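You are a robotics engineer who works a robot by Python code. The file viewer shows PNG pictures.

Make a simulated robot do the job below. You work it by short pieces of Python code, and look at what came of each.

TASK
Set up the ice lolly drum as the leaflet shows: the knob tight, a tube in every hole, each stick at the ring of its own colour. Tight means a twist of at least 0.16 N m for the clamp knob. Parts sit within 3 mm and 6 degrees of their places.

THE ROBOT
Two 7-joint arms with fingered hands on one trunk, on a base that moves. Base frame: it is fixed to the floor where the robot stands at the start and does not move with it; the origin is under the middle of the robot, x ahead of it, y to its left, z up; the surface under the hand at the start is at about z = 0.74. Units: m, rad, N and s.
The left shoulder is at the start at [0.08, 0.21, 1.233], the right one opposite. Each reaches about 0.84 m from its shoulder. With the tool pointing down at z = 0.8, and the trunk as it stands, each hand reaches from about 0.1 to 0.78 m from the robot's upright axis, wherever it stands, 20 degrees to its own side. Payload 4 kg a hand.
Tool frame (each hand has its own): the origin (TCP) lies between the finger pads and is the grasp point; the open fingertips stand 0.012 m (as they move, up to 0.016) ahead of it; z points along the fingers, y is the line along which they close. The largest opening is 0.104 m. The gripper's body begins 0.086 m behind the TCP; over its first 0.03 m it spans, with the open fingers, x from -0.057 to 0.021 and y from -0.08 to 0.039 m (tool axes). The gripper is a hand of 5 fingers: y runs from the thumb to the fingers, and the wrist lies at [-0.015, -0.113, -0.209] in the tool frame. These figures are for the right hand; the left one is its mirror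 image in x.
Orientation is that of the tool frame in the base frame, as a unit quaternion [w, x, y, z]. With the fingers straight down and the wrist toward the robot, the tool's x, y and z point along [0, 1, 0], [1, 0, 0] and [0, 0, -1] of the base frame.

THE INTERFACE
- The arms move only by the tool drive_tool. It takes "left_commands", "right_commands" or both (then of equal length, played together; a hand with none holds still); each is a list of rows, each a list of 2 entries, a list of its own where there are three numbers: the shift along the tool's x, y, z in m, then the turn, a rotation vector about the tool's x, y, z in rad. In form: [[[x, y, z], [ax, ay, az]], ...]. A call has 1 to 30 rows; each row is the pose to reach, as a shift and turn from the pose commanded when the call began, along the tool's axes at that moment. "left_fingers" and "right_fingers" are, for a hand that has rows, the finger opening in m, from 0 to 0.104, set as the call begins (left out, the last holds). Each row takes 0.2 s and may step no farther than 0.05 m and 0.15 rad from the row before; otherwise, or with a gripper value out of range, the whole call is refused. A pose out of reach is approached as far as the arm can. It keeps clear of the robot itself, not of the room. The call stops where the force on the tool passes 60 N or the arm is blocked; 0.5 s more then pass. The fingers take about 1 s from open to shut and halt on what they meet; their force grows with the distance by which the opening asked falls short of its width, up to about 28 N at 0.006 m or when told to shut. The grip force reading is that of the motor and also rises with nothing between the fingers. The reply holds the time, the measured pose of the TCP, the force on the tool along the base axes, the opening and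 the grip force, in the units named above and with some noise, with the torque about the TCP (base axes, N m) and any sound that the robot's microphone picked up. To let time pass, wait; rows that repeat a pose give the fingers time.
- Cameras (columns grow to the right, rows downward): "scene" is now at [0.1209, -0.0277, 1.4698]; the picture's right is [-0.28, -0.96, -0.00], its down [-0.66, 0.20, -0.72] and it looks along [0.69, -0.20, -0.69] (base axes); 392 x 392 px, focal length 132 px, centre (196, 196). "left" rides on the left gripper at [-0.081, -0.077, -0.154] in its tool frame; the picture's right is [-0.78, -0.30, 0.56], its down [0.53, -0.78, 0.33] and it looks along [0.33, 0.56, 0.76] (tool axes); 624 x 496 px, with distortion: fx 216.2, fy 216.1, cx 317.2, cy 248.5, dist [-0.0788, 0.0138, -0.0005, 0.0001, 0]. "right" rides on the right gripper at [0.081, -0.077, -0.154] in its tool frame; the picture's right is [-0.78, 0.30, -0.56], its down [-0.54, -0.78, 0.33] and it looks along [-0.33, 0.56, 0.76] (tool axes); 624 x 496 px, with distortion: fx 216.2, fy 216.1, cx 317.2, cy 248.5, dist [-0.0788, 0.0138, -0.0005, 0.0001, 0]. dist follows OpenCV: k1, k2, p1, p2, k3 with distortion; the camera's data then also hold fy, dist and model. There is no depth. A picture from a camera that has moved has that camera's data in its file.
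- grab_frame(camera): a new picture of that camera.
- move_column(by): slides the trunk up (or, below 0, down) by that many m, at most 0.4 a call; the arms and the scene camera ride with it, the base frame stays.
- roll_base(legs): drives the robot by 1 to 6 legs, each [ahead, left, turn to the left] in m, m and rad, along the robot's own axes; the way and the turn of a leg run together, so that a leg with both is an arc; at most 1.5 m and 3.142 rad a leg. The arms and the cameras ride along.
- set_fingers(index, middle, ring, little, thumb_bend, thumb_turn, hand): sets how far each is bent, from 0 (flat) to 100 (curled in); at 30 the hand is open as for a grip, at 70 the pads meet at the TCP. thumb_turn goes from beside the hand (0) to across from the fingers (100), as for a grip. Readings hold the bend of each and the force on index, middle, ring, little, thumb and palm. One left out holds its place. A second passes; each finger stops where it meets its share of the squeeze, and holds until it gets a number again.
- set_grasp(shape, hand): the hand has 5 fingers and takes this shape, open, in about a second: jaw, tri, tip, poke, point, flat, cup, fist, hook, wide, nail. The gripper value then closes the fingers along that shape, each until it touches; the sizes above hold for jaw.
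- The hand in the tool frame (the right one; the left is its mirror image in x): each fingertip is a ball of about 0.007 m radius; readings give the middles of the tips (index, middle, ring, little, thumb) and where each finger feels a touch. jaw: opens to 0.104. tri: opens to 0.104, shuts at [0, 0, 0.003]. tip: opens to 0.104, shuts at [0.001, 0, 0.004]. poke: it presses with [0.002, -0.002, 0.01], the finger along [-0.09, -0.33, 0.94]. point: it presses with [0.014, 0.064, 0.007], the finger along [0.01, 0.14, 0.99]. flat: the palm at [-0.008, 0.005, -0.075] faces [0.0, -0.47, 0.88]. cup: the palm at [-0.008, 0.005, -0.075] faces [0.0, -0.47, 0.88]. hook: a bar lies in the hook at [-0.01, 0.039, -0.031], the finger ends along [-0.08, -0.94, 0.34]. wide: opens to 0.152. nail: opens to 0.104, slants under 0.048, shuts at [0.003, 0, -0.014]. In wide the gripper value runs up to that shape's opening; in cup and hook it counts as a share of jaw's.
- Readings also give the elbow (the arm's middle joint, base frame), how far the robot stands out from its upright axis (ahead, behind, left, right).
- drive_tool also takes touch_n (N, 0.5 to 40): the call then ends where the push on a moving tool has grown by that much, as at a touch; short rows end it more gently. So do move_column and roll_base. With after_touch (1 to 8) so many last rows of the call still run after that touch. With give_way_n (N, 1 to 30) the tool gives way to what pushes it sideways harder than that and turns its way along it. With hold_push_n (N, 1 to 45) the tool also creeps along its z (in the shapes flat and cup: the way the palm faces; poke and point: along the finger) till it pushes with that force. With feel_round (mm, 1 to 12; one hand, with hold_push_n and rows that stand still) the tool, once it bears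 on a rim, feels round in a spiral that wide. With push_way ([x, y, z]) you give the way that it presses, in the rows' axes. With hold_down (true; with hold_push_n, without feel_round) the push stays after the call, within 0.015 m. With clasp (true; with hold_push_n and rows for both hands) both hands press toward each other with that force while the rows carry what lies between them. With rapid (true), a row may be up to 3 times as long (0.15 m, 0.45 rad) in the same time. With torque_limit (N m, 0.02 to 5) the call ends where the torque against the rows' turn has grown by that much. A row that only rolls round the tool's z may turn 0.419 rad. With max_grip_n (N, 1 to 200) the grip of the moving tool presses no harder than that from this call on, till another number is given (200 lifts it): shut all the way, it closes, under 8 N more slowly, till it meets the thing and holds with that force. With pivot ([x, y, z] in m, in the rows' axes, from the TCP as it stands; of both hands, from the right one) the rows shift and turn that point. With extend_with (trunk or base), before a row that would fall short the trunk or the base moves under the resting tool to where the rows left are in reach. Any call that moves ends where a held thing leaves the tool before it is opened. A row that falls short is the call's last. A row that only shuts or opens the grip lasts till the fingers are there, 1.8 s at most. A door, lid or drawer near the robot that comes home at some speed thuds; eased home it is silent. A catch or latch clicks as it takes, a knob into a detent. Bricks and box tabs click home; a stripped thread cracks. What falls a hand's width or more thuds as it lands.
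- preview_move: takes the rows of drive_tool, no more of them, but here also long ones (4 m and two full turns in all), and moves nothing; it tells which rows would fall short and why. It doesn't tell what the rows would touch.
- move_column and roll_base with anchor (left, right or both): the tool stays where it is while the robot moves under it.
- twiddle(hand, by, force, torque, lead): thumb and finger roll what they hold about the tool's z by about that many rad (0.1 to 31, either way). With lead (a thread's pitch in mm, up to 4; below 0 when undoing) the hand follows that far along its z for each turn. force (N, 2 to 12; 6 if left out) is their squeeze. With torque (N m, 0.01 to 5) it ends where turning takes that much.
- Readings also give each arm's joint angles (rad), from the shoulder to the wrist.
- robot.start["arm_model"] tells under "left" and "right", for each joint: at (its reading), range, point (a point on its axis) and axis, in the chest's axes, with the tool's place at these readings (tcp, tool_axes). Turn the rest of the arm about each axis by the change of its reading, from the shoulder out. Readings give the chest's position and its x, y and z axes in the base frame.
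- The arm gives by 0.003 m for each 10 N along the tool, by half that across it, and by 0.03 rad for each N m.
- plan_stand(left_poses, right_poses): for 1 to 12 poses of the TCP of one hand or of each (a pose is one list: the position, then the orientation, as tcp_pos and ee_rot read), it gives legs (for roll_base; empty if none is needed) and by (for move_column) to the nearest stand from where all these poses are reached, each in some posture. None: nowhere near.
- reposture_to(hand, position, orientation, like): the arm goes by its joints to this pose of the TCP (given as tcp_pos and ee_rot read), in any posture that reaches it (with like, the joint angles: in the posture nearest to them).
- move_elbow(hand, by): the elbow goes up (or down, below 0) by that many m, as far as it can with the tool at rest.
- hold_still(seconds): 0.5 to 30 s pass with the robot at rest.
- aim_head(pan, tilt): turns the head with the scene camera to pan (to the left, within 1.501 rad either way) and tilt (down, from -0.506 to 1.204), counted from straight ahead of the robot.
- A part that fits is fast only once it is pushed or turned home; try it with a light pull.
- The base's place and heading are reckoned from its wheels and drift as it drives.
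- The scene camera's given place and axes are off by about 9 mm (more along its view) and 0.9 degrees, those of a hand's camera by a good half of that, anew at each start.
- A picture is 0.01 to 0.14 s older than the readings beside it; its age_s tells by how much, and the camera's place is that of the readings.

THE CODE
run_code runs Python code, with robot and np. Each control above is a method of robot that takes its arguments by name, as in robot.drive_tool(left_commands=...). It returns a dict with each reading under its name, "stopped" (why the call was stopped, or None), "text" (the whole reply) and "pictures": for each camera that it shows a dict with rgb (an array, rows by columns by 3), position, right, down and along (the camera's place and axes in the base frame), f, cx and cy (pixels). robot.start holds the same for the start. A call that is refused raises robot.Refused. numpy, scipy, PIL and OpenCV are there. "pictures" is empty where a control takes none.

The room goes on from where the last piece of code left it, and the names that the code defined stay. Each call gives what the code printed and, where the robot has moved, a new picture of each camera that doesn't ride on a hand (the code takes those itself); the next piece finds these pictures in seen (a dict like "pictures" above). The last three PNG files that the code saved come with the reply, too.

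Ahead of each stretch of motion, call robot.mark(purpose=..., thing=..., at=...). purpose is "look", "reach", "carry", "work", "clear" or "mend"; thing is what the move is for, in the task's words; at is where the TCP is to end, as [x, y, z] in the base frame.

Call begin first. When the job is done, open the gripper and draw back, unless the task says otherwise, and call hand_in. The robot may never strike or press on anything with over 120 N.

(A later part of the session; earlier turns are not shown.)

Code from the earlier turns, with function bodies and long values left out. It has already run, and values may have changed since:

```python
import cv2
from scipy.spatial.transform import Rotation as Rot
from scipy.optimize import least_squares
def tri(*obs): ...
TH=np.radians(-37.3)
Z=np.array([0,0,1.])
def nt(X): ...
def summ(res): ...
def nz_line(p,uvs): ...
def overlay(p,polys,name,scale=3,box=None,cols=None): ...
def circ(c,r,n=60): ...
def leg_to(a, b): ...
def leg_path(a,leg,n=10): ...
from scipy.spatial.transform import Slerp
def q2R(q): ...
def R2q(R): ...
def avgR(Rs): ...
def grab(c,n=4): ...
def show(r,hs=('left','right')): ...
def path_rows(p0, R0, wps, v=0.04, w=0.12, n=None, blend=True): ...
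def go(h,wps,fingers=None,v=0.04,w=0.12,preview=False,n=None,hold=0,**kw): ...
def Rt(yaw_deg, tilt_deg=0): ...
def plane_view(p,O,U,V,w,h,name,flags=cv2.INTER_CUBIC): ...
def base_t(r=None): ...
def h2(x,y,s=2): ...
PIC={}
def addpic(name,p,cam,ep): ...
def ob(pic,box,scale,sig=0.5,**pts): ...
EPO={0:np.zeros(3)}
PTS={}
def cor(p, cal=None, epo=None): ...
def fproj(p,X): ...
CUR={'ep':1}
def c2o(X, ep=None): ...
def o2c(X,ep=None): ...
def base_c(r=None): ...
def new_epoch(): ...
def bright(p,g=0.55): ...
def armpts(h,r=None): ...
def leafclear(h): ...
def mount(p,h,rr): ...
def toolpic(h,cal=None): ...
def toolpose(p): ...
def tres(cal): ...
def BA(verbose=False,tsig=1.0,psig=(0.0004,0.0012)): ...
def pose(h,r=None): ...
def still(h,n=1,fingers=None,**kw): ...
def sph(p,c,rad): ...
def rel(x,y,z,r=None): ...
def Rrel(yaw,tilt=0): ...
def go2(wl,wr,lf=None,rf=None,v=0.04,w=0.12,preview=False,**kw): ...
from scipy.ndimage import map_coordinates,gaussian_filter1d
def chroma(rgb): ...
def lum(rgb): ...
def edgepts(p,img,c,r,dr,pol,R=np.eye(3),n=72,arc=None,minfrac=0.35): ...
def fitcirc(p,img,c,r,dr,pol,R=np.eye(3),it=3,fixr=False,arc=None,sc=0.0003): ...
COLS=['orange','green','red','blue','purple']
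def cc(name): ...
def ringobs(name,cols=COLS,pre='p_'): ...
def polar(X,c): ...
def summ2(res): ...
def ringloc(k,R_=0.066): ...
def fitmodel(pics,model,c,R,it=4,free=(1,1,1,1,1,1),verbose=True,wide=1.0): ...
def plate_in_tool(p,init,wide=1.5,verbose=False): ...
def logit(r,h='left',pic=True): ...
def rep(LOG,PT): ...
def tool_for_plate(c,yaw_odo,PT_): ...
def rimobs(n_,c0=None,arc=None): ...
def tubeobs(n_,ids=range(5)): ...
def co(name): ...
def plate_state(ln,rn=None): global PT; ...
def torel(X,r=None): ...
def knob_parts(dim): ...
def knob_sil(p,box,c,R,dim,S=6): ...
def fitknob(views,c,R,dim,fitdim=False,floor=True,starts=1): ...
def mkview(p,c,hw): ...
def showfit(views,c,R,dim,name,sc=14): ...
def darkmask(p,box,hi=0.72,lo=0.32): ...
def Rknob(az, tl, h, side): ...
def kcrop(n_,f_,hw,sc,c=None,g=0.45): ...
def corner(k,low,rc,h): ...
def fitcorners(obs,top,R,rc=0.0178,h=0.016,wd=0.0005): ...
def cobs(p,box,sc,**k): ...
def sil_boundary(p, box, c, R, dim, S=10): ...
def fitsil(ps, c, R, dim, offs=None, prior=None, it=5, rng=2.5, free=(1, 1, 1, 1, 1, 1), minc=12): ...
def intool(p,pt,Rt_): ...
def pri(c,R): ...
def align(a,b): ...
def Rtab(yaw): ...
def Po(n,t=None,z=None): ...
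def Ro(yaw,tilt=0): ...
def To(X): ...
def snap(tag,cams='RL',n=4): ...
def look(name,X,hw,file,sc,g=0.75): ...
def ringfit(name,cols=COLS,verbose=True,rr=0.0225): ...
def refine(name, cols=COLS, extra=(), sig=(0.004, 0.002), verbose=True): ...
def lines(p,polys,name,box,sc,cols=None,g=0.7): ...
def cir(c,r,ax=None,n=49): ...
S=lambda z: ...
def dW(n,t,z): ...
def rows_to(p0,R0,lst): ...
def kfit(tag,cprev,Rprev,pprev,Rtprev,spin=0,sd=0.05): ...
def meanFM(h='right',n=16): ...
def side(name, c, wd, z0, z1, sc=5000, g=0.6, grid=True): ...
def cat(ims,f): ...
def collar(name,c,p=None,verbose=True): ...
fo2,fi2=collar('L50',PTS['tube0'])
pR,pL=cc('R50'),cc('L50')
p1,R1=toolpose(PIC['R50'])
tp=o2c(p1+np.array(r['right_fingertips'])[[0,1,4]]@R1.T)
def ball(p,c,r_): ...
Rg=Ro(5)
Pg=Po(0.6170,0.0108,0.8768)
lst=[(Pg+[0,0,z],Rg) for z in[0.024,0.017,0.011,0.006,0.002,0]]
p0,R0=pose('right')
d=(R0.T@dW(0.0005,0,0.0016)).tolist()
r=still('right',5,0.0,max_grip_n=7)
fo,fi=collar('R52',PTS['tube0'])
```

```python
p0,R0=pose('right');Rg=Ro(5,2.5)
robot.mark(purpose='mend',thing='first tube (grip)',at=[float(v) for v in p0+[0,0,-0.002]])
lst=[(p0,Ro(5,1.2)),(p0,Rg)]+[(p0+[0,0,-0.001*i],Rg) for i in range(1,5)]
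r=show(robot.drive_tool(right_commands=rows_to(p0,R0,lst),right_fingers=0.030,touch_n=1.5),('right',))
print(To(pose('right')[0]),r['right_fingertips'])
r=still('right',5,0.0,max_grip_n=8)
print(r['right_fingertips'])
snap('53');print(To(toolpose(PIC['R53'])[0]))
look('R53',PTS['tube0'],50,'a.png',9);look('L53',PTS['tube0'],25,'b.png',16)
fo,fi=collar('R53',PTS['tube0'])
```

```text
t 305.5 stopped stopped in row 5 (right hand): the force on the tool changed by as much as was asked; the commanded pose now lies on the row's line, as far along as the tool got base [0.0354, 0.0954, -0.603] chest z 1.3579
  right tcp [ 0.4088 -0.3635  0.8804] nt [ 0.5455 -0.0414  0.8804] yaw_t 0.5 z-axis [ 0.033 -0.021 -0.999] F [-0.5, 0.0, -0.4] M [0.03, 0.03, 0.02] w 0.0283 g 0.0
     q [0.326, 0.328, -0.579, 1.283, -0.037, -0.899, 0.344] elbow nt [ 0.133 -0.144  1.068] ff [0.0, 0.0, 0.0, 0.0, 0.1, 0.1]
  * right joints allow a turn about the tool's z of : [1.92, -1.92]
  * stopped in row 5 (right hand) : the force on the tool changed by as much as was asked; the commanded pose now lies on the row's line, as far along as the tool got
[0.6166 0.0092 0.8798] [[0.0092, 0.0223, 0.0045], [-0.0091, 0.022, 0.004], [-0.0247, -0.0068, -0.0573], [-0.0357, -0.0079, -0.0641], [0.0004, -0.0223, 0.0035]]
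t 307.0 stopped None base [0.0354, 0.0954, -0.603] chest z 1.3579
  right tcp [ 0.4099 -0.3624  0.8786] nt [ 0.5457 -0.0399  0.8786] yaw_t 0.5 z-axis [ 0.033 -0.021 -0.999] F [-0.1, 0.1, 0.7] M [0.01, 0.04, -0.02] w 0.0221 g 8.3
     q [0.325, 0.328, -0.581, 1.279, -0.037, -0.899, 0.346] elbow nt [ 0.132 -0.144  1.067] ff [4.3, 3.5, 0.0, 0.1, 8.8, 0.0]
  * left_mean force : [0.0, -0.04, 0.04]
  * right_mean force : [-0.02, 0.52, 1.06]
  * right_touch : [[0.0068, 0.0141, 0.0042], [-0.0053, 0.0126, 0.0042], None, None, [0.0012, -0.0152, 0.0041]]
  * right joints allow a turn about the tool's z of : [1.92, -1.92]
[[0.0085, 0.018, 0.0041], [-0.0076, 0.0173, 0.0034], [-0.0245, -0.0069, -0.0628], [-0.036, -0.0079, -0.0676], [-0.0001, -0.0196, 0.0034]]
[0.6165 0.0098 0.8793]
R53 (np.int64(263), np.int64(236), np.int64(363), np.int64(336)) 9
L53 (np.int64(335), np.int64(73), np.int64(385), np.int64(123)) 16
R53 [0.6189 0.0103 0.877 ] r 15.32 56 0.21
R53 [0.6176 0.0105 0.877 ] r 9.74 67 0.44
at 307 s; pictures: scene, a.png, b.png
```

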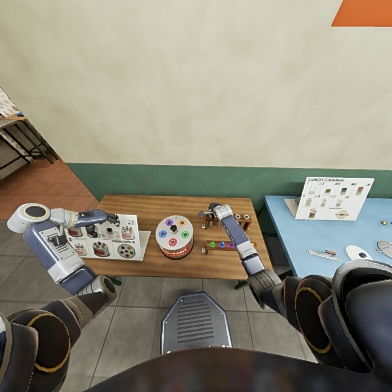

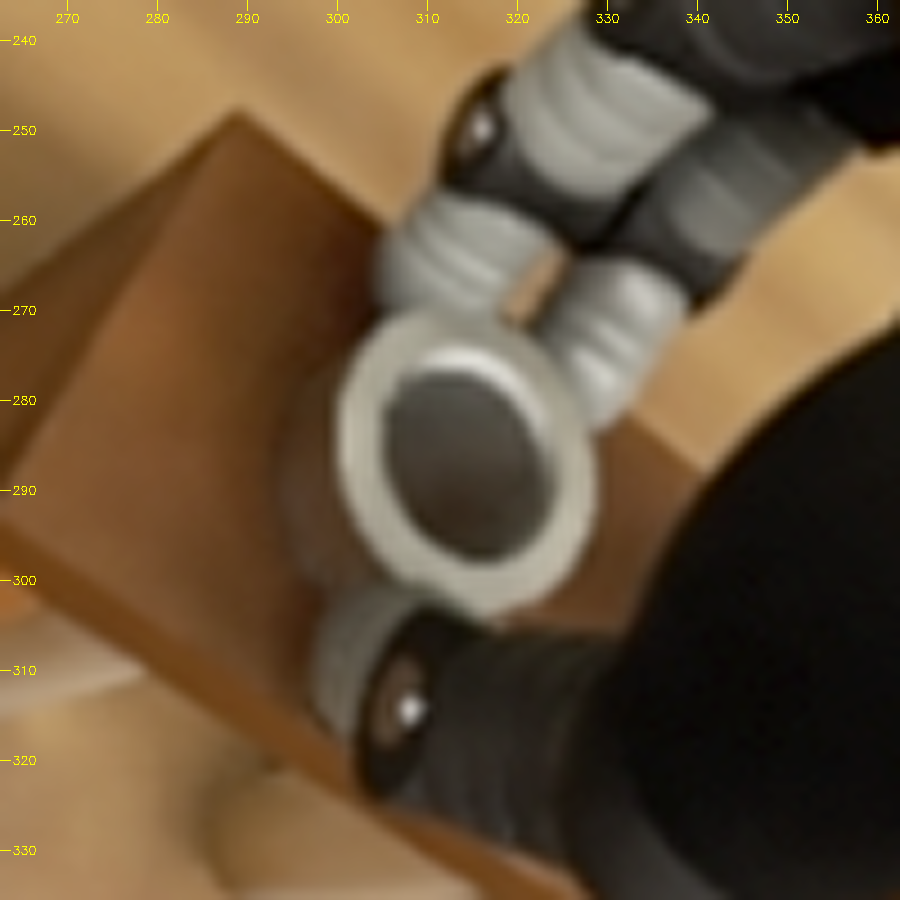

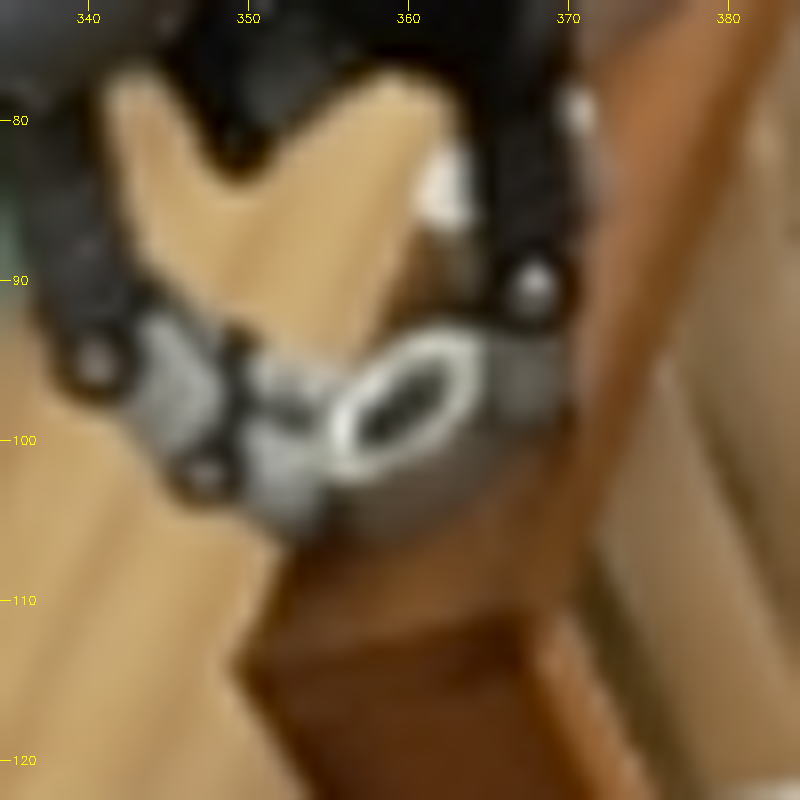

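```python
def collar_tool(name,c0=None,ax=None):
    p1,R1=toolpose(PIC[name]);t=intool(co(name),p1,R1)
    ax=R1.T@Z if ax is None else ax;Rr=align(np.array([0,0,-1.]),ax)@np.diag([1,-1,-1.])
    c0=np.array([0.0005,0.002,0.0022]) if c0 is None else c0
    f=fitcirc(t,lum(t['rgb']),c0,0.0152,0.0025,-1,R=Rr,sc=0.0003);g=fitcirc(t,lum(t['rgb']),c0,0.0096,0.002,1,R=Rr,sc=0.0004)
    print(name,'collar in tool',(f['c']*1e3).round(1),'r',round(f['r']*1e3,2),f['n'],'px',fproj(t,f['c'][None])[0].round(2),'bore px',fproj(t,g['c'][None])[0].round(2));return f['c']
collar_tool('R53')
p0,R0=pose('right')
robot.mark(purpose='carry',thing='first tube',at=[float(v) for v in Po(nt(PTS['q_purple'])+[0,0,0.014])])
zs=[0.003,0.009,0.018,0.03,0.045,0.06,0.074,0.084,0.09]
r=show(robot.drive_tool(right_commands=[[(R0.T@[0,0,z]).tolist(),[0,0,0]] for z in zs]),('right',))
print(r['right_fingertips'])
snap('54');print(To(toolpose(PIC['R54'])[0]));collar_tool('R54')
look('R54',PTS['tube0']+[0,0,0.05],60,'a.png',8);look('L54',PTS['tube0']+[0,0,0.03],45,'b.png',10)
```

```text
R53 collar in tool [0.4 2.2 2.2] r 15.3 57 px [314.91 286.09] bore px [314.27 287.17]
t 309.3 stopped None base [0.0353, 0.0954, -0.603] chest z 1.3579
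  right tcp [ 0.4085 -0.3623  0.9716] nt [ 0.5445 -0.0407  0.9716] yaw_t 0.5 z-axis [ 0.033 -0.021 -0.999] F [0.2, 0.3, -0.7] M [-0.01, 0.0, 0.02] w 0.022 g 8.0
     q [0.318, 0.393, -0.552, 1.517, 0.01, -1.19, 0.309] elbow nt [ 0.149 -0.15   1.073] ff [4.4, 3.6, 0.0, 0.0, 7.8, 0.0]
  * right_touch : [[0.0062, 0.0132, 0.0041], [-0.005, 0.0128, 0.0043], None, None, [0.0015, -0.0151, 0.0029]]
  * right joints allow a turn about the tool's z of : [2.443, -2.443]
[[0.0085, 0.018, 0.0041], [-0.0076, 0.0173, 0.0034], [-0.0234, -0.0052, -0.0657], [-0.0369, -0.0054, -0.0709], [-0.0001, -0.0196, 0.0034]]
[0.6159 0.0101 0.9692]
R54 collar in tool [0.3 2.2 2.2] r 15.21 48 px [314.95 286.12] bore px [314.31 287.18]
R54 (np.int64(232), np.int64(234), np.int64(352), np.int64(354)) 8
L54 (np.int64(310), np.int64(43), np.int64(400), np.int64(133)) 10
at 309 s; pictures: scene, a.png, b.png
```

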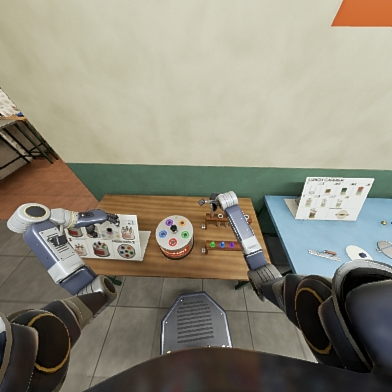

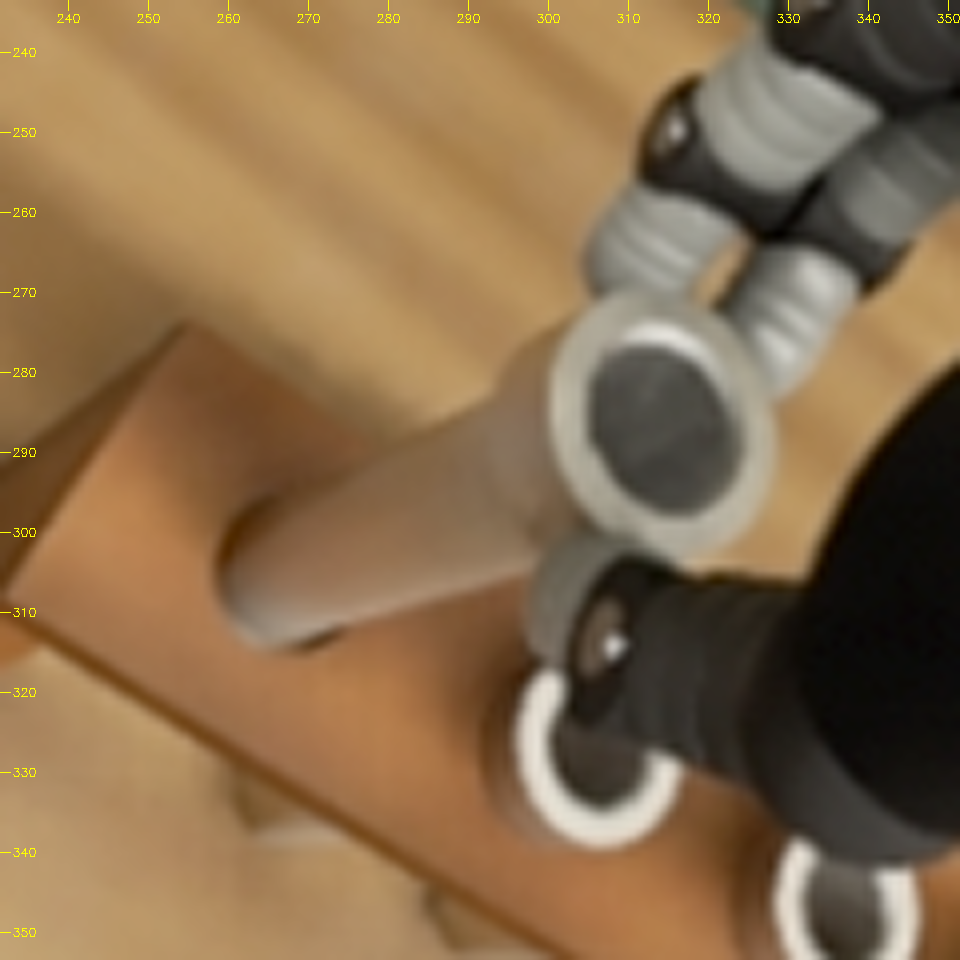

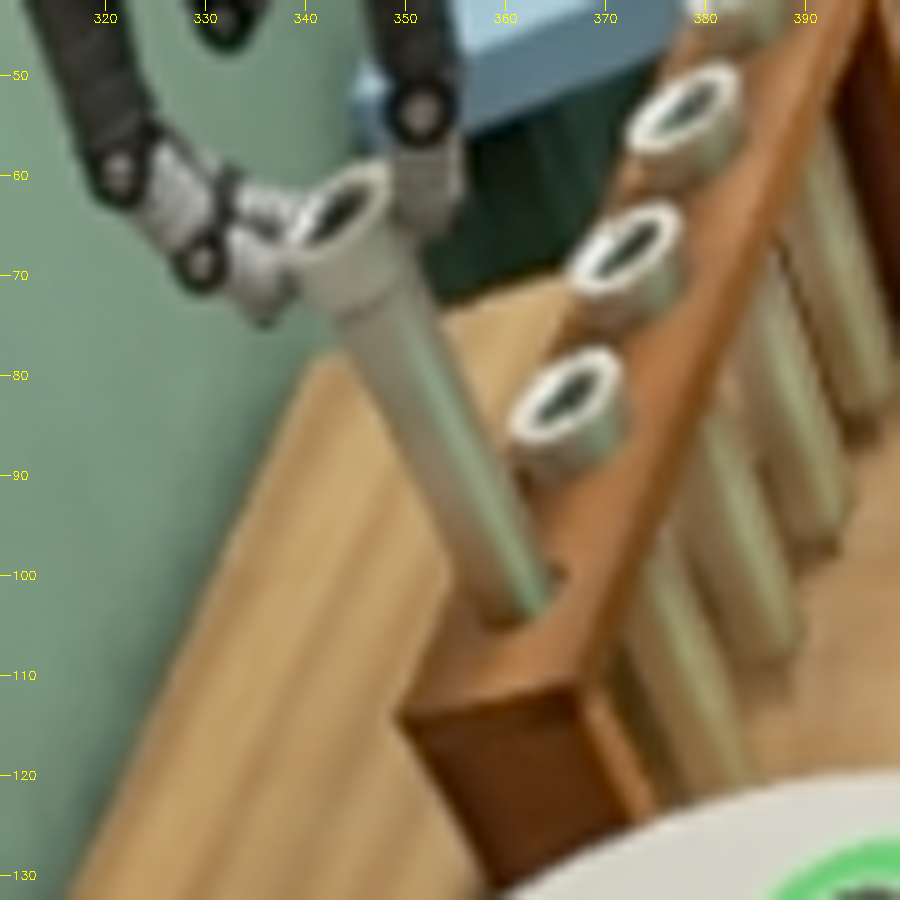

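```python
TILT=2.5;LT=0.135
TC=np.array([0.0003,0.002,0.002]);TA=Ro(0,TILT).T@[0,0,-1.];TT=TC+TA*LT
HOLE={k:nt(PTS['q_'+k]) for k in COLS};print(HOLE)
p0,R0=pose('right');Rh=Ro(-10,TILT);Ph=Po(HOLE['purple']+[0,0,0.015])-Rh@TT
wps=[(p0+[0,0,0.065],R0),(Po(0.603,0.07,1.068),Ro(2,TILT)),(Po(0.565,0.24,1.066),Ro(-8,TILT)),(Ph+[0,0,0.012],Rh),(Ph,Rh)]
go('right',wps,v=0.03,preview=True)
rows=path_rows(p0,R0,wps,0.03);print([To(p0+R0@a+R0@Rot.from_rotvec(b).as_matrix()@TT).round(3).tolist() for a,b in rows])
```

```text
{'orange': array([0.5545, 0.1938, 0.8923]), 'green': array([0.4803, 0.1707, 0.8924]), 'red': array([0.4355, 0.2341, 0.8922]), 'blue': array([0.4818, 0.2964, 0.8924]), 'purple': array([0.5554, 0.2714, 0.8923])}
14 every row is in reach
right fingertips at the last pose, as now bent (base frame): [[0.554, -0.135, 1.041], [0.54, -0.145, 1.041], [0.511, -0.136, 1.11], [0.501, -0.143, 1.115], [0.523, -0.111, 1.04]]
[[0.617, 0.011, 0.845], [0.617, 0.011, 0.866], [0.616, 0.016, 0.89], [0.613, 0.033, 0.909], [0.608, 0.058, 0.922], [0.602, 0.084, 0.929], [0.596, 0.112, 0.931], [0.589, 0.141, 0.93], [0.583, 0.169, 0.93], [0.577, 0.198, 0.93], [0.57, 0.226, 0.928], [0.562, 0.251, 0.924], [0.557, 0.267, 0.917], [0.555, 0.271, 0.907]]
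at 309 s; pictures: scene
```

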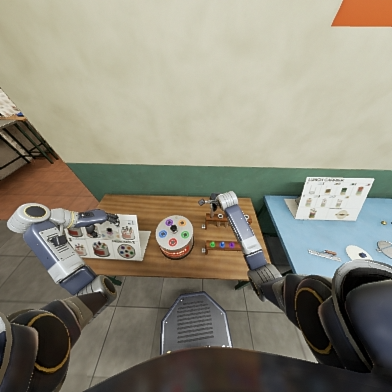

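```python
robot.mark(purpose='carry',thing='first tube',at=[float(v) for v in Po(HOLE['purple']+[0,0,0.014])])
r=go('right',wps,v=0.03)
snap('55');collar_tool('R55');p1,R1=toolpose(PIC['R55']);print('tip',To(p1+R1@TT))
qR,xR=refine('R55');qL,xL=refine('L55')
def tube_lines(p,top,tip,r_=0.0108):
    a=(tip-top)/np.linalg.norm(tip-top);c=tip-a*r_;d=c-p['position'];u=np.cross(a,d);u/=np.linalg.norm(u)
    return [np.array([top+a*0.014+u*r_,c+u*r_]),np.array([top+a*0.014-u*r_,c-u*r_]),ball(p,c,r_),cir(top,0.015,-a)]
top=o2c(p1+R1@TC)+xR[3:];tip=o2c(p1+R1@TT)+xR[3:]
def boxof(p,X,m): u=fproj(p,np.array(X));return (int(u[:,0].min()-m),max(0,int(u[:,1].min()-m)),int(u[:,0].max()+m),int(u[:,1].max()+m))
lines(qR,tube_lines(qR,top,tip),'a.png',boxof(qR,[top,tip],25),9);lines(qL,tube_lines(qL,top,tip),'b.png',boxof(qL,[top,tip],18),9)
```

```text
t 313.0 stopped None base [0.0353, 0.0954, -0.603] chest z 1.3583
  right tcp [ 0.5366 -0.1263  1.045 ] nt [0.5034 0.2247 1.045 ] yaw_t -14.0 z-axis [ 0.025 -0.034 -0.999] F [0.4, 1.3, -0.1] M [0.0, 0.0, -0.01] w 0.0216 g 8.1
     q [-0.456, 0.86, -0.623, 1.127, -0.19, -1.639, 1.211] elbow nt [ 0.256 -0.018  1.15 ] ff [4.5, 4.2, 0.0, 0.0, 7.7, 0.0]
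  * right_touch : [[0.0073, 0.0147, 0.0039], [-0.0061, 0.0132, 0.0042], None, None, [0.0007, -0.014, 0.0026]]
  * right joints allow a turn about the tool's z of : [1.047, -2.618]
R55 collar in tool [0.1 2.1 2.2] r 15.25 56 px [315.14 286.34] bore px [314.96 287.27]
tip [0.5573 0.2711 0.9069]
R55 ['orange', 'green', 'red', 'blue', 'purple'] rot [-0.02  0.    0.12] shift nt mm [-0.2  1.6  0.4] res [-0.  -0.   0.1  0.  -0.  -0.  -0.   0.   0.   0. ]
L55 ['orange', 'green', 'red', 'blue', 'purple'] rot [-0.03 -0.03  0.09] shift nt mm [ 0.6  1.4 -0.2] res [-0. -0. -0. -0.  0.  0. -0.  0.  0. -0.]
at 313 s; pictures: scene, a.png, b.png
```

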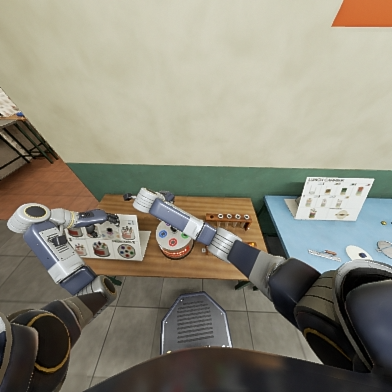

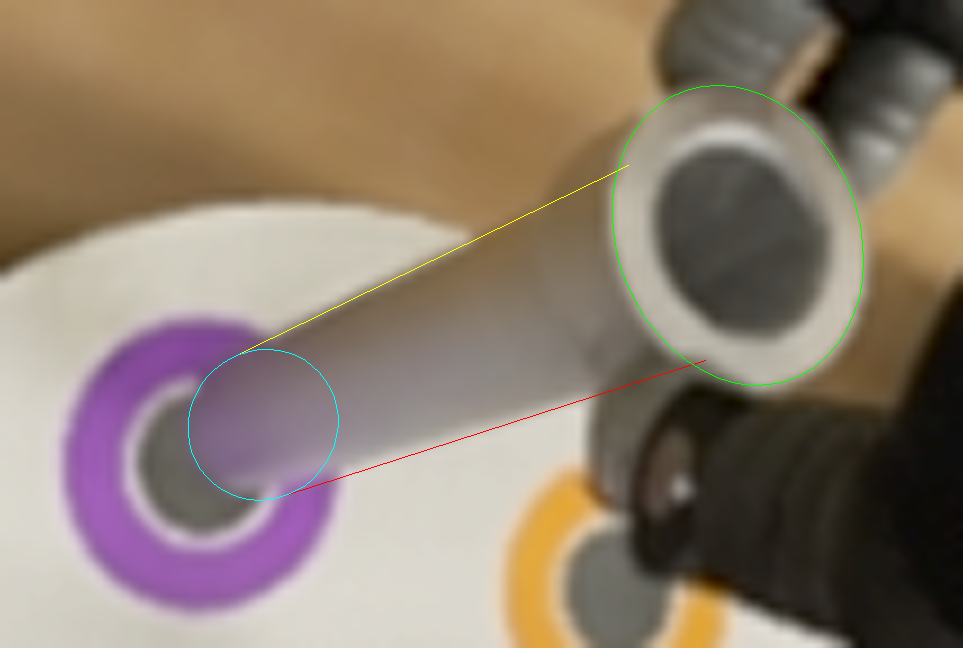

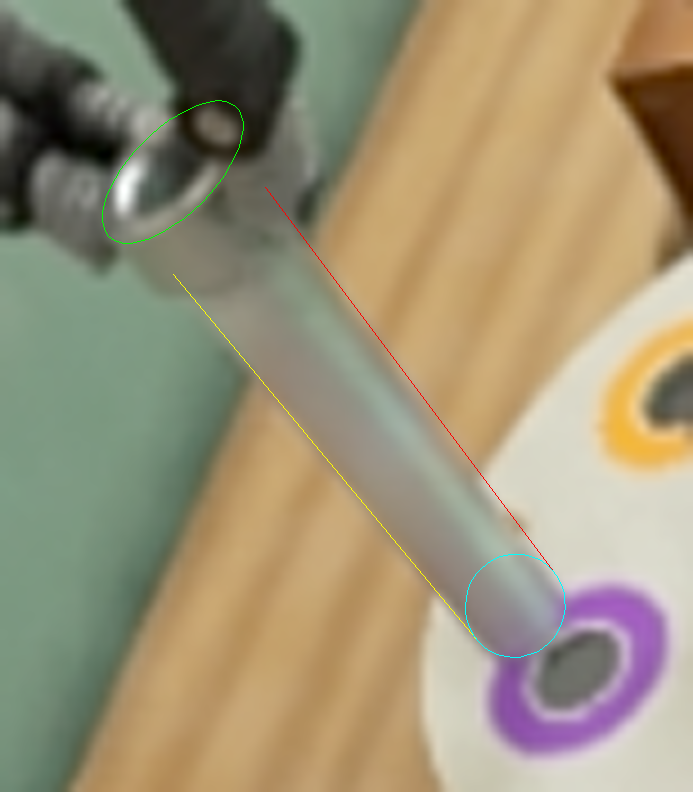

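```python
def fitrod(ps,top,tip,r_,s0=0.02,s1=None,extra=None,rng=2.5,it=3,ns=24,ptop=0.001,verbose=True,ming=2.5):
    top=np.array(top,float);tip=np.array(tip,float);top0=top.copy();tip0=tip.copy();L=np.linalg.norm(tip-top);s1=s1 or L-r_;r0=r_
    labs=[cv2.cvtColor(p['rgb'],cv2.COLOR_RGB2LAB).astype(float)*[1,1.6,1.6] for p in ps]
    def edges(p,top,tip,r_,ss,sg):
        a=(tip-top)/np.linalg.norm(tip-top);C=top+ss[:,None]*a;u=np.cross(a,top-p['position']);u/=np.linalg.norm(u)
        return fproj(p,C+sg[:,None]*u*r_),fproj(p,C+sg[:,None]*u*(r_+0.001)),fproj(p,C+a*0.001+sg[:,None]*u*r_)
    for k in range(it):
        data=[]
        for p,lab in zip(ps,labs):
            ss=np.tile(np.linspace(s0,s1,ns),2);sg=np.repeat([1.,-1],ns);U,U2,U3=edges(p,top,tip,r_,ss,sg)
            T=U3-U;N=np.c_[-T[:,1],T[:,0]];N/=np.linalg.norm(N,axis=1)[:,None];N*=np.sign(((U2-U)*N).sum(1))[:,None]
            s=np.linspace(-rng,rng,41)*(1 if k==0 else 0.7);pts=U[:,None]+s[None,:,None]*N[:,None]
            g=np.sqrt(sum(gaussian_filter1d(map_coordinates(lab[...,c],[pts[...,1],pts[...,0]],order=3,mode='nearest'),2,axis=1,order=1,mode='nearest')**2 for c in range(3)))/(s[1]-s[0]);j=g.argmax(1)
            ok=(j>2)&(j<38)&(g.max(1)>ming)&(U>2).all(1)&(U<[620,492]).all(1);data.append((ss[ok],sg[ok],N[ok],U[ok]+s[j[ok],None]*N[ok],np.clip(g.max(1)[ok]/15,0.3,1)))
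        def f(x):
            t1=top+np.r_[x[:2],0];t2=tip+np.r_[x[2:4],0];r=[((edges(p,t1,t2,r_+x[4+i],d[0],d[1])[0]-d[3])*d[2]).sum(1)*d[4]/0.4 for i,(p,d) in enumerate(zip(ps,data))]
            return np.concatenate(r+[(t1-top0)[:2]/ptop*2,(t2-tip0)[:2]/0.004,(r_+x[4:]-r0)/0.0002]+([extra(t1,t2)] if extra else []))
        s=least_squares(f,np.zeros(4+len(ps)),loss='cauchy',x_scale=0.001);top=top+np.r_[s.x[:2],0];tip=tip+np.r_[s.x[2:4],0]
    sd=np.sqrt(np.diag(np.linalg.inv(s.jac.T@s.jac)))
    if verbose: print('top',nt(top),'tip',nt(tip),'lean deg',np.degrees(nt(top-tip)[:2]/L).round(1),'r',((r_+s.x[4:])*1e3).round(2),'n',[len(d[0]) for d in data],'sd mm',(sd[:4]*1e3).round(2))
    return top,tip
top2,tip2=fitrod([qR,qL],top,tip,0.0108)
print('offset mm',((nt(tip2)-HOLE['purple'])*1e3).round(1))
f=fitcirc(qR,lum(qR['rgb']),PTS['q_orange'],0.0107,0.002,1,sc=0.0003);print(f['r'],f['n']);f=fitcirc(qR,chroma(qR['rgb']),PTS['q_red'],0.0125,0.002,1,sc=0.0003);print(f['r'],f['n'])
```

```text
top [0.5575 0.273  1.0423] tip [0.5578 0.2733 0.9073] lean deg [-0.1 -0.1] r [10.57 10.61] n [48, 48] sd mm [0.2  0.52 0.2  1.19]
offset mm [ 2.4  1.9 15. ]
0.010732504148781874 57
0.013241676906079532 72
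at 313 s; pictures: none, as the robot has not moved
```

```python
def insert(off,depth,touch=3.0,dR=np.eye(3),piv=None,first=0.006):
    p0,R0=pose('right');piv=TT if piv is None else piv
    Rn=dR@R0;pa=p0+R0@piv-Rn@piv+dW(-off[0],-off[1],0)
    zs=np.r_[first*0.4,first,np.linspace(first,depth-0.006,int(np.ceil((depth-0.006-first)/0.012))+1)[1:],depth-0.003,depth-0.001,depth+0.001]
    lst=[((p0+pa)/2-[0,0,zs[0]],Slerp([0,1],Rot.from_matrix([R0,Rn]))(0.5).as_matrix())]+[(pa-[0,0,z],Rn) for z in zs[1:]]
    r=show(robot.drive_tool(right_commands=rows_to(p0,R0,lst),touch_n=touch),('right',));print('tcp',To(pose('right')[0]),'rows',len(lst));return r
r=insert((nt(tip2)-HOLE['purple'])[:2]*[0.9,0.85],1.0423-0.9043)
snap('56');collar_tool('R56')
look('R56',PTS['q_purple']+[0,0,0.01],50,'a.png',9);look('L56',PTS['q_purple']+[0,0,0.01],25,'b.png',16)
```

```text
t 319.4 stopped stopped in row 15 (right hand): the force on the tool changed by as much as was asked; the commanded pose now lies on the row's line, as far along as the tool got base [0.0353, 0.0954, -0.603] chest z 1.3582
  right tcp [ 0.5324 -0.1271  0.9114] nt [0.5005 0.2215 0.9114] yaw_t -14.2 z-axis [ 0.024 -0.032 -0.999] F [1.9, -1.2, -1.2] M [-0.02, 0.0, -0.02] w 0.0211 g 8.3
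     q [-0.499, 0.73, -0.644, 0.862, -0.267, -1.318, 1.388] elbow nt [ 0.223 -0.025  1.124] ff [5.3, 4.3, 0.1, 0.1, 7.3, 0.1]
  * right_touch : [[0.0071, 0.0151, 0.0039], [-0.0044, 0.0141, 0.0038], None, None, [0.0008, -0.014, 0.0027]]
  * right joints allow a turn about the tool's z of : [0.698, -2.269]
  * stopped in row 15 (right hand) : the force on the tool changed by as much as was asked; the commanded pose now lies on the row's line, as far along as the tool got
tcp [0.5512 0.2702 0.912 ] rows 16
R56 collar in tool [0.8 2.7 2.2] r 15.42 41 px [314.75 285.33] bore px [314.68 286.26]
R56 (np.int64(259), np.int64(236), np.int64(359), np.int64(336)) 9
L56 (np.int64(318), np.int64(153), np.int64(368), np.int64(203)) 16
at 319 s; pictures: scene, a.png, b.png
```

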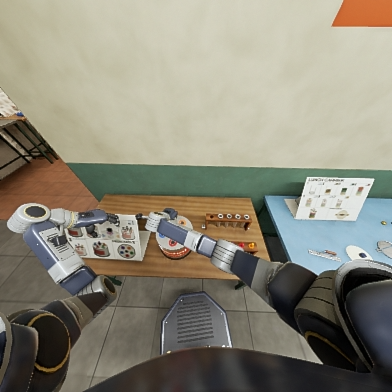

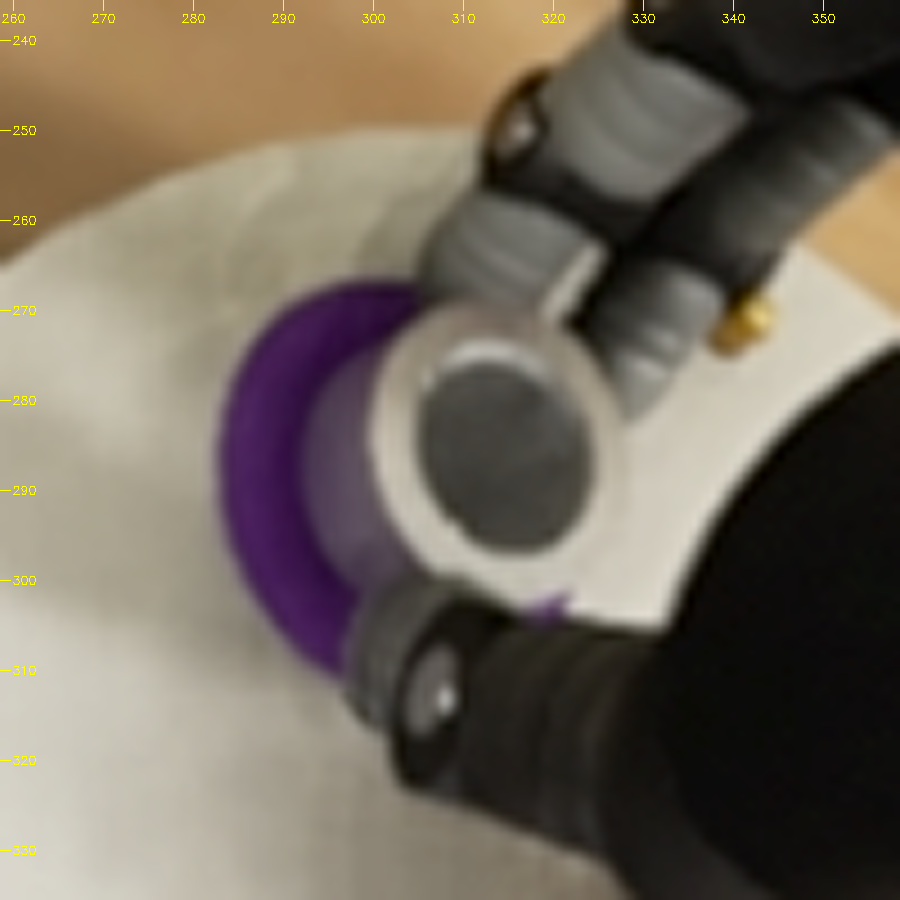

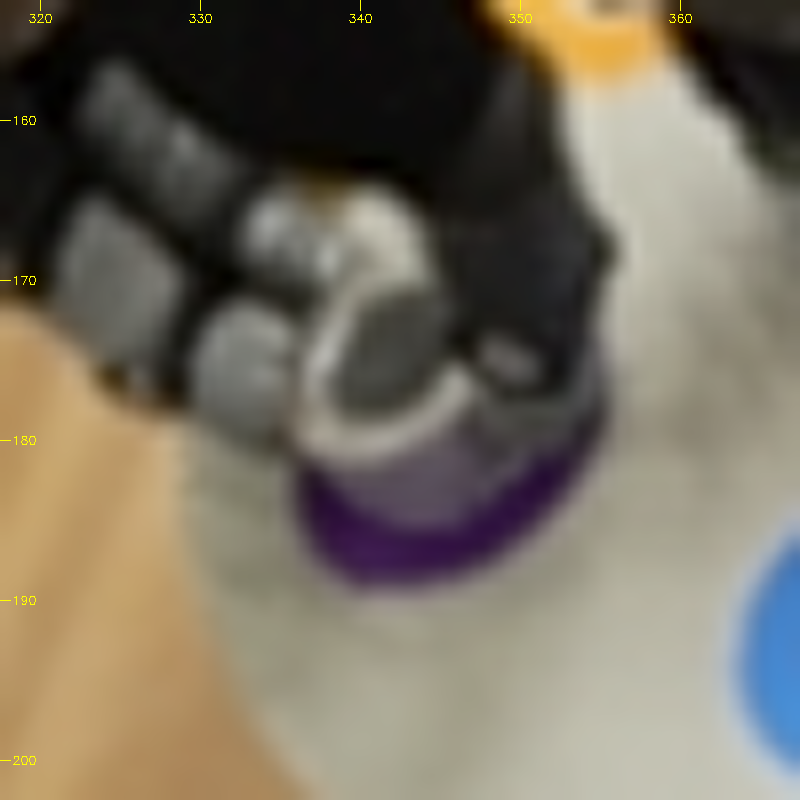

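```python
qR,xR=refine('R56');qL,xL=refine('L56')
def colfit(ps,c,verbose=True):
    # top circle of a collar, 3D, from two pictures
    c=np.array(c,float)
    for it in range(2):
        us=[]
        for p in ps:
            f=fitcirc(p,lum(p['rgb']),c,0.0095,0.002,1,sc=0.0004);us.append((p,fproj(p,f['c'][None])[0]))
        c,er=tri(*us)
    return c,er
p1,R1=toolpose(PIC['R56']);top=o2c(p1+R1@TC)+xR[3:];print(nt(top))
for zt in[0.9043,0.9095]:
    c=np.r_[PTS['q_purple'][:2],zt]
    a_=lines(qR,[cir(c,0.0152),cir(c-[0,0,0.012],0.0152),cir(PTS['q_purple'],0.0225),cir(c-[0,0,0.015],0.0152)],None,(278,258,338,318),9);b_=lines(qL,[cir(c,0.0152),cir(c-[0,0,0.012],0.0152),cir(PTS['q_purple'],0.0225),cir(c-[0,0,0.015],0.0152)],None,(330,163,360,193),18)
    cat([a_,b_],'a.png' if zt<0.905 else 'b.png')
```

```text
R56 ['orange', 'green', 'red', 'blue', 'purple'] rot [-0.23 -0.23  0.13] shift nt mm [1.  0.7 0.1] res [ 2.6  3.3 -0.1 -0.   0.  -0.1 -0.1  0.1 -0.1 -0.2]
L56 ['orange', 'green', 'red', 'blue'] rot [ 0.   -0.02  0.09] shift nt mm [0.7 1.4 0. ] res [-0.  0.  0. -0. -0.  0.  0.  0.]
[0.5543 0.2708 0.9102]
at 319 s; pictures: a.png, b.png
```

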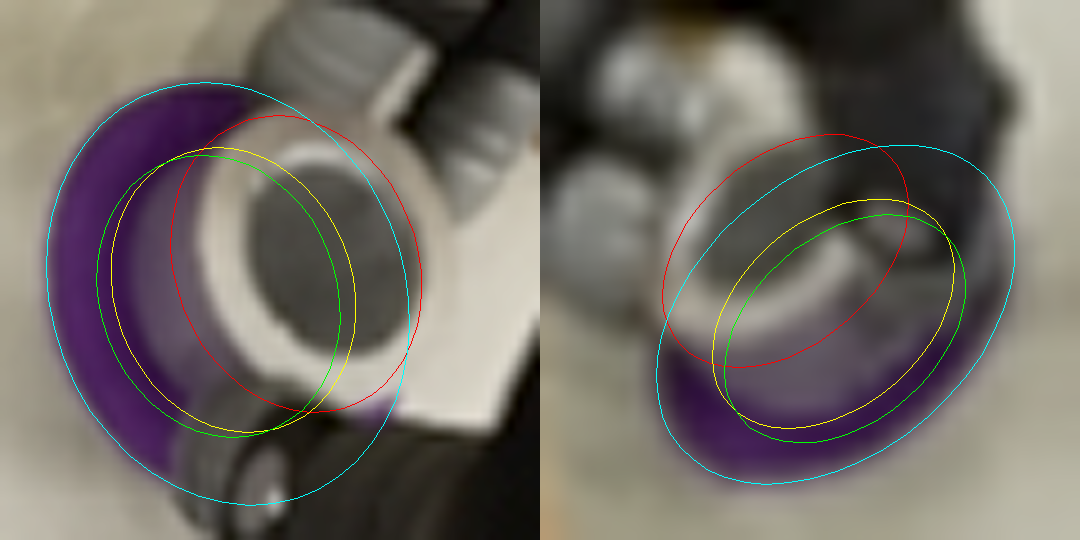

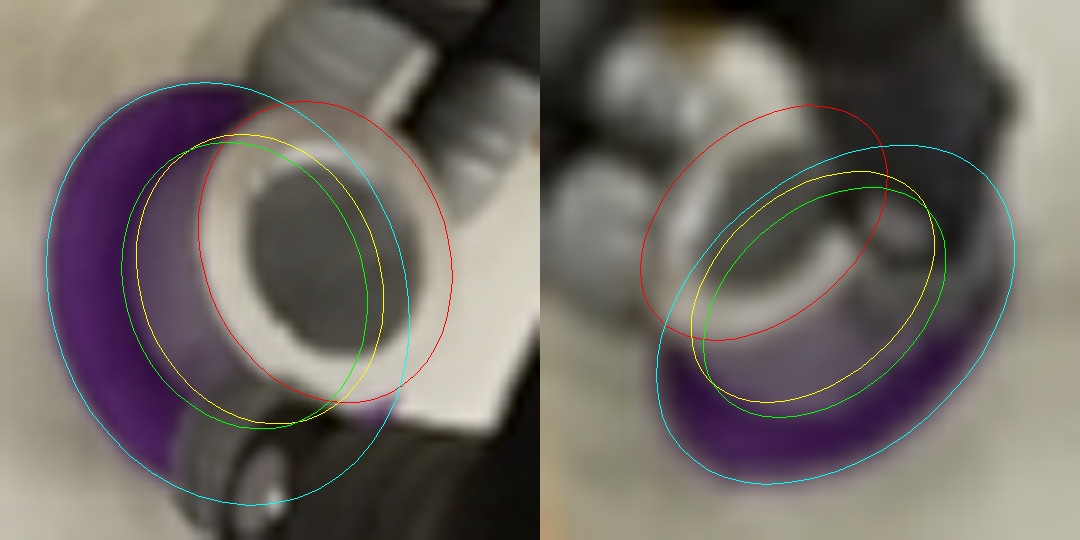

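```python
p0,R0=pose('right')
lst=[(p0+dW(0.001,0.0003,-0.0005),R0)]+[(p0+dW(0.001,0.0003,-0.0015*i),R0) for i in range(1,6)]
r=show(robot.drive_tool(right_commands=rows_to(p0,R0,lst),touch_n=3.0),('right',));print('tcp',To(pose('right')[0]))
snap('57');collar_tool('R57');qR,xR=refine('R57',['green','red','blue','purple']);qL,xL=refine('L57')
c=np.r_[PTS['q_purple'][:2],0.9063]
P_=[cir(c,0.0152),cir(c-[0,0,0.014],0.0152),cir(PTS['q_purple'],0.0225)]
cat([lines(qR,P_,None,(278,258,338,318),9),lines(qL,P_,None,(330,163,360,193),18)],'a.png')
```

```text
t 321.5 stopped stopped in row 6 (right hand): the force on the tool changed by as much as was asked; the commanded pose now lies on the row's line, as far along as the tool got base [0.0354, 0.0954, -0.603] chest z 1.3582
  right tcp [ 0.5343 -0.1255  0.9067] nt [0.5011 0.2239 0.9067] yaw_t -14.0 z-axis [ 0.023 -0.036 -0.999] F [0.1, 0.0, 0.0] M [-0.03, 0.01, -0.02] w 0.0196 g 7.9
     q [-0.508, 0.735, -0.642, 0.831, -0.267, -1.299, 1.396] elbow nt [ 0.228 -0.021  1.126] ff [3.6, 4.1, 0.0, 0.0, 6.0, 0.1]
  * right_touch : [[0.0075, 0.0142, 0.0036], [-0.0042, 0.0139, 0.0104], None, None, [-0.0004, -0.014, 0.0035]]
  * right joints allow a turn about the tool's z of : [0.524, -2.269]
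  * stopped in row 6 (right hand) : the force on the tool changed by as much as was asked; the commanded pose now lies on the row's line, as far along as the tool got
tcp [0.5538 0.2704 0.906 ]
R57 collar in tool [-0.4  3.8  2.3] r 14.7 36 px [316.06 284.95] bore px [316.63 286.21]
R57 ['green', 'red', 'blue'] rot [-0.12 -0.02  0.15] shift nt mm [-0.4  1.2 -0. ] res [ 0.1 -0.  -0.1 -0.   0.   0. ]
L57 ['orange', 'green', 'red', 'blue', 'purple'] rot [-0.03 -0.   -0.05] shift nt mm [ 1.4  1.5 -0.4] res [ 0.1 -0.1 -0.  -0.  -0.   0.  -0.   0.  -0.   0.1]
at 321 s; pictures: scene, a.png
```

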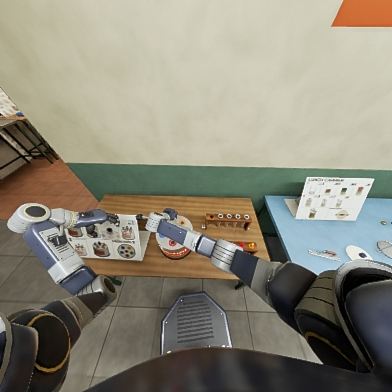

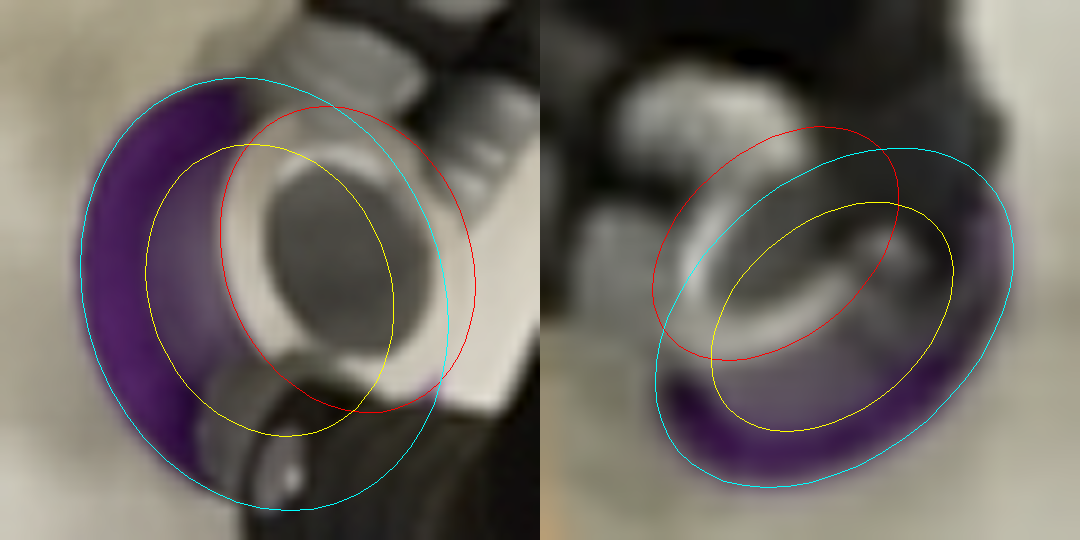

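```python
TUBE=[nt(PTS['tube%d'%i]) for i in range(5)];ORD=['first','second','third','fourth','fifth']
def send(rows,**kw):
    return show(robot.drive_tool(right_commands=rows,**kw),('right',))
def to_tube(i,yaw,via):
    p0,R0=pose('right');Rg=Ro(yaw,TILT);Pg=Po(TUBE[i])-Rg@TC
    y0=np.degrees(np.arctan2(R0[1,1],R0[0,1])-TH+EPO[CUR['ep']][2])
    wps=[(p0+[0,0,0.045],R0)]+[(Po(*v),Ro(y0+(yaw-y0)*(j+1)/(len(via)+1),TILT)) for j,v in enumerate(via)]+[(Pg+[0,0,0.05],Rg),(Pg+[0,0,0.022],Rg)]
    rows=[[[0,0,0],[0,0,0]],[[0,0,-0.002],[0,0,0]]]+path_rows(p0,R0,wps,0.04)
    robot.mark(purpose='reach',thing=ORD[i]+' tube',at=[float(v) for v in Pg])
    r=send(rows,right_fingers=0.037);return r
r=to_tube(1,20,[(0.585,0.17,0.965)])
snap('58');fo,fi=collar('R58',PTS['tube1']);print(TUBE[1],To(toolpose(PIC['R58'])[0]),r['right_fingertips'])
look('R58',PTS['tube1']+[0,0,0.01],60,'a.png',8);look('L58',PTS['q_purple'],50,'b.png',9)
```

```text
t 326.1 stopped None base [0.0353, 0.0954, -0.603] chest z 1.3596
  right tcp [ 0.3714 -0.4013  0.902 ] nt [ 0.5386 -0.0942  0.902 ] yaw_t 15.9 z-axis [ 0.043 -0.017 -0.999] F [-0.2, -0.3, 0.3] M [-0.01, 0.01, 0.0] w 0.0376 g 0.1
     q [0.527, 0.319, -0.522, 1.36, 0.346, -0.967, -0.297] elbow nt [ 0.124 -0.154  1.069] ff [0.0, 0.1, 0.1, 0.1, 0.0, 0.0]
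  * right joints allow a turn about the tool's z of : [2.618, -1.745]
R58 [ 0.6177 -0.045   0.8772] r 15.16 65 0.17
R58 [ 0.6166 -0.0448  0.8772] r 9.47 72 0.25
[ 0.6173 -0.0431  0.8772] [ 0.6138 -0.0457  0.9017] [[0.0096, 0.0261, 0.004], [-0.0097, 0.0249, 0.0038], [-0.0247, -0.0067, -0.0562], [-0.0367, -0.0082, -0.0622], [-0.0002, -0.0276, 0.0028]]
R58 (np.int64(247), np.int64(227), np.int64(367), np.int64(347)) 8
L58 (np.int64(295), np.int64(131), np.int64(395), np.int64(231)) 9
at 326 s; pictures: scene, a.png, b.png
```

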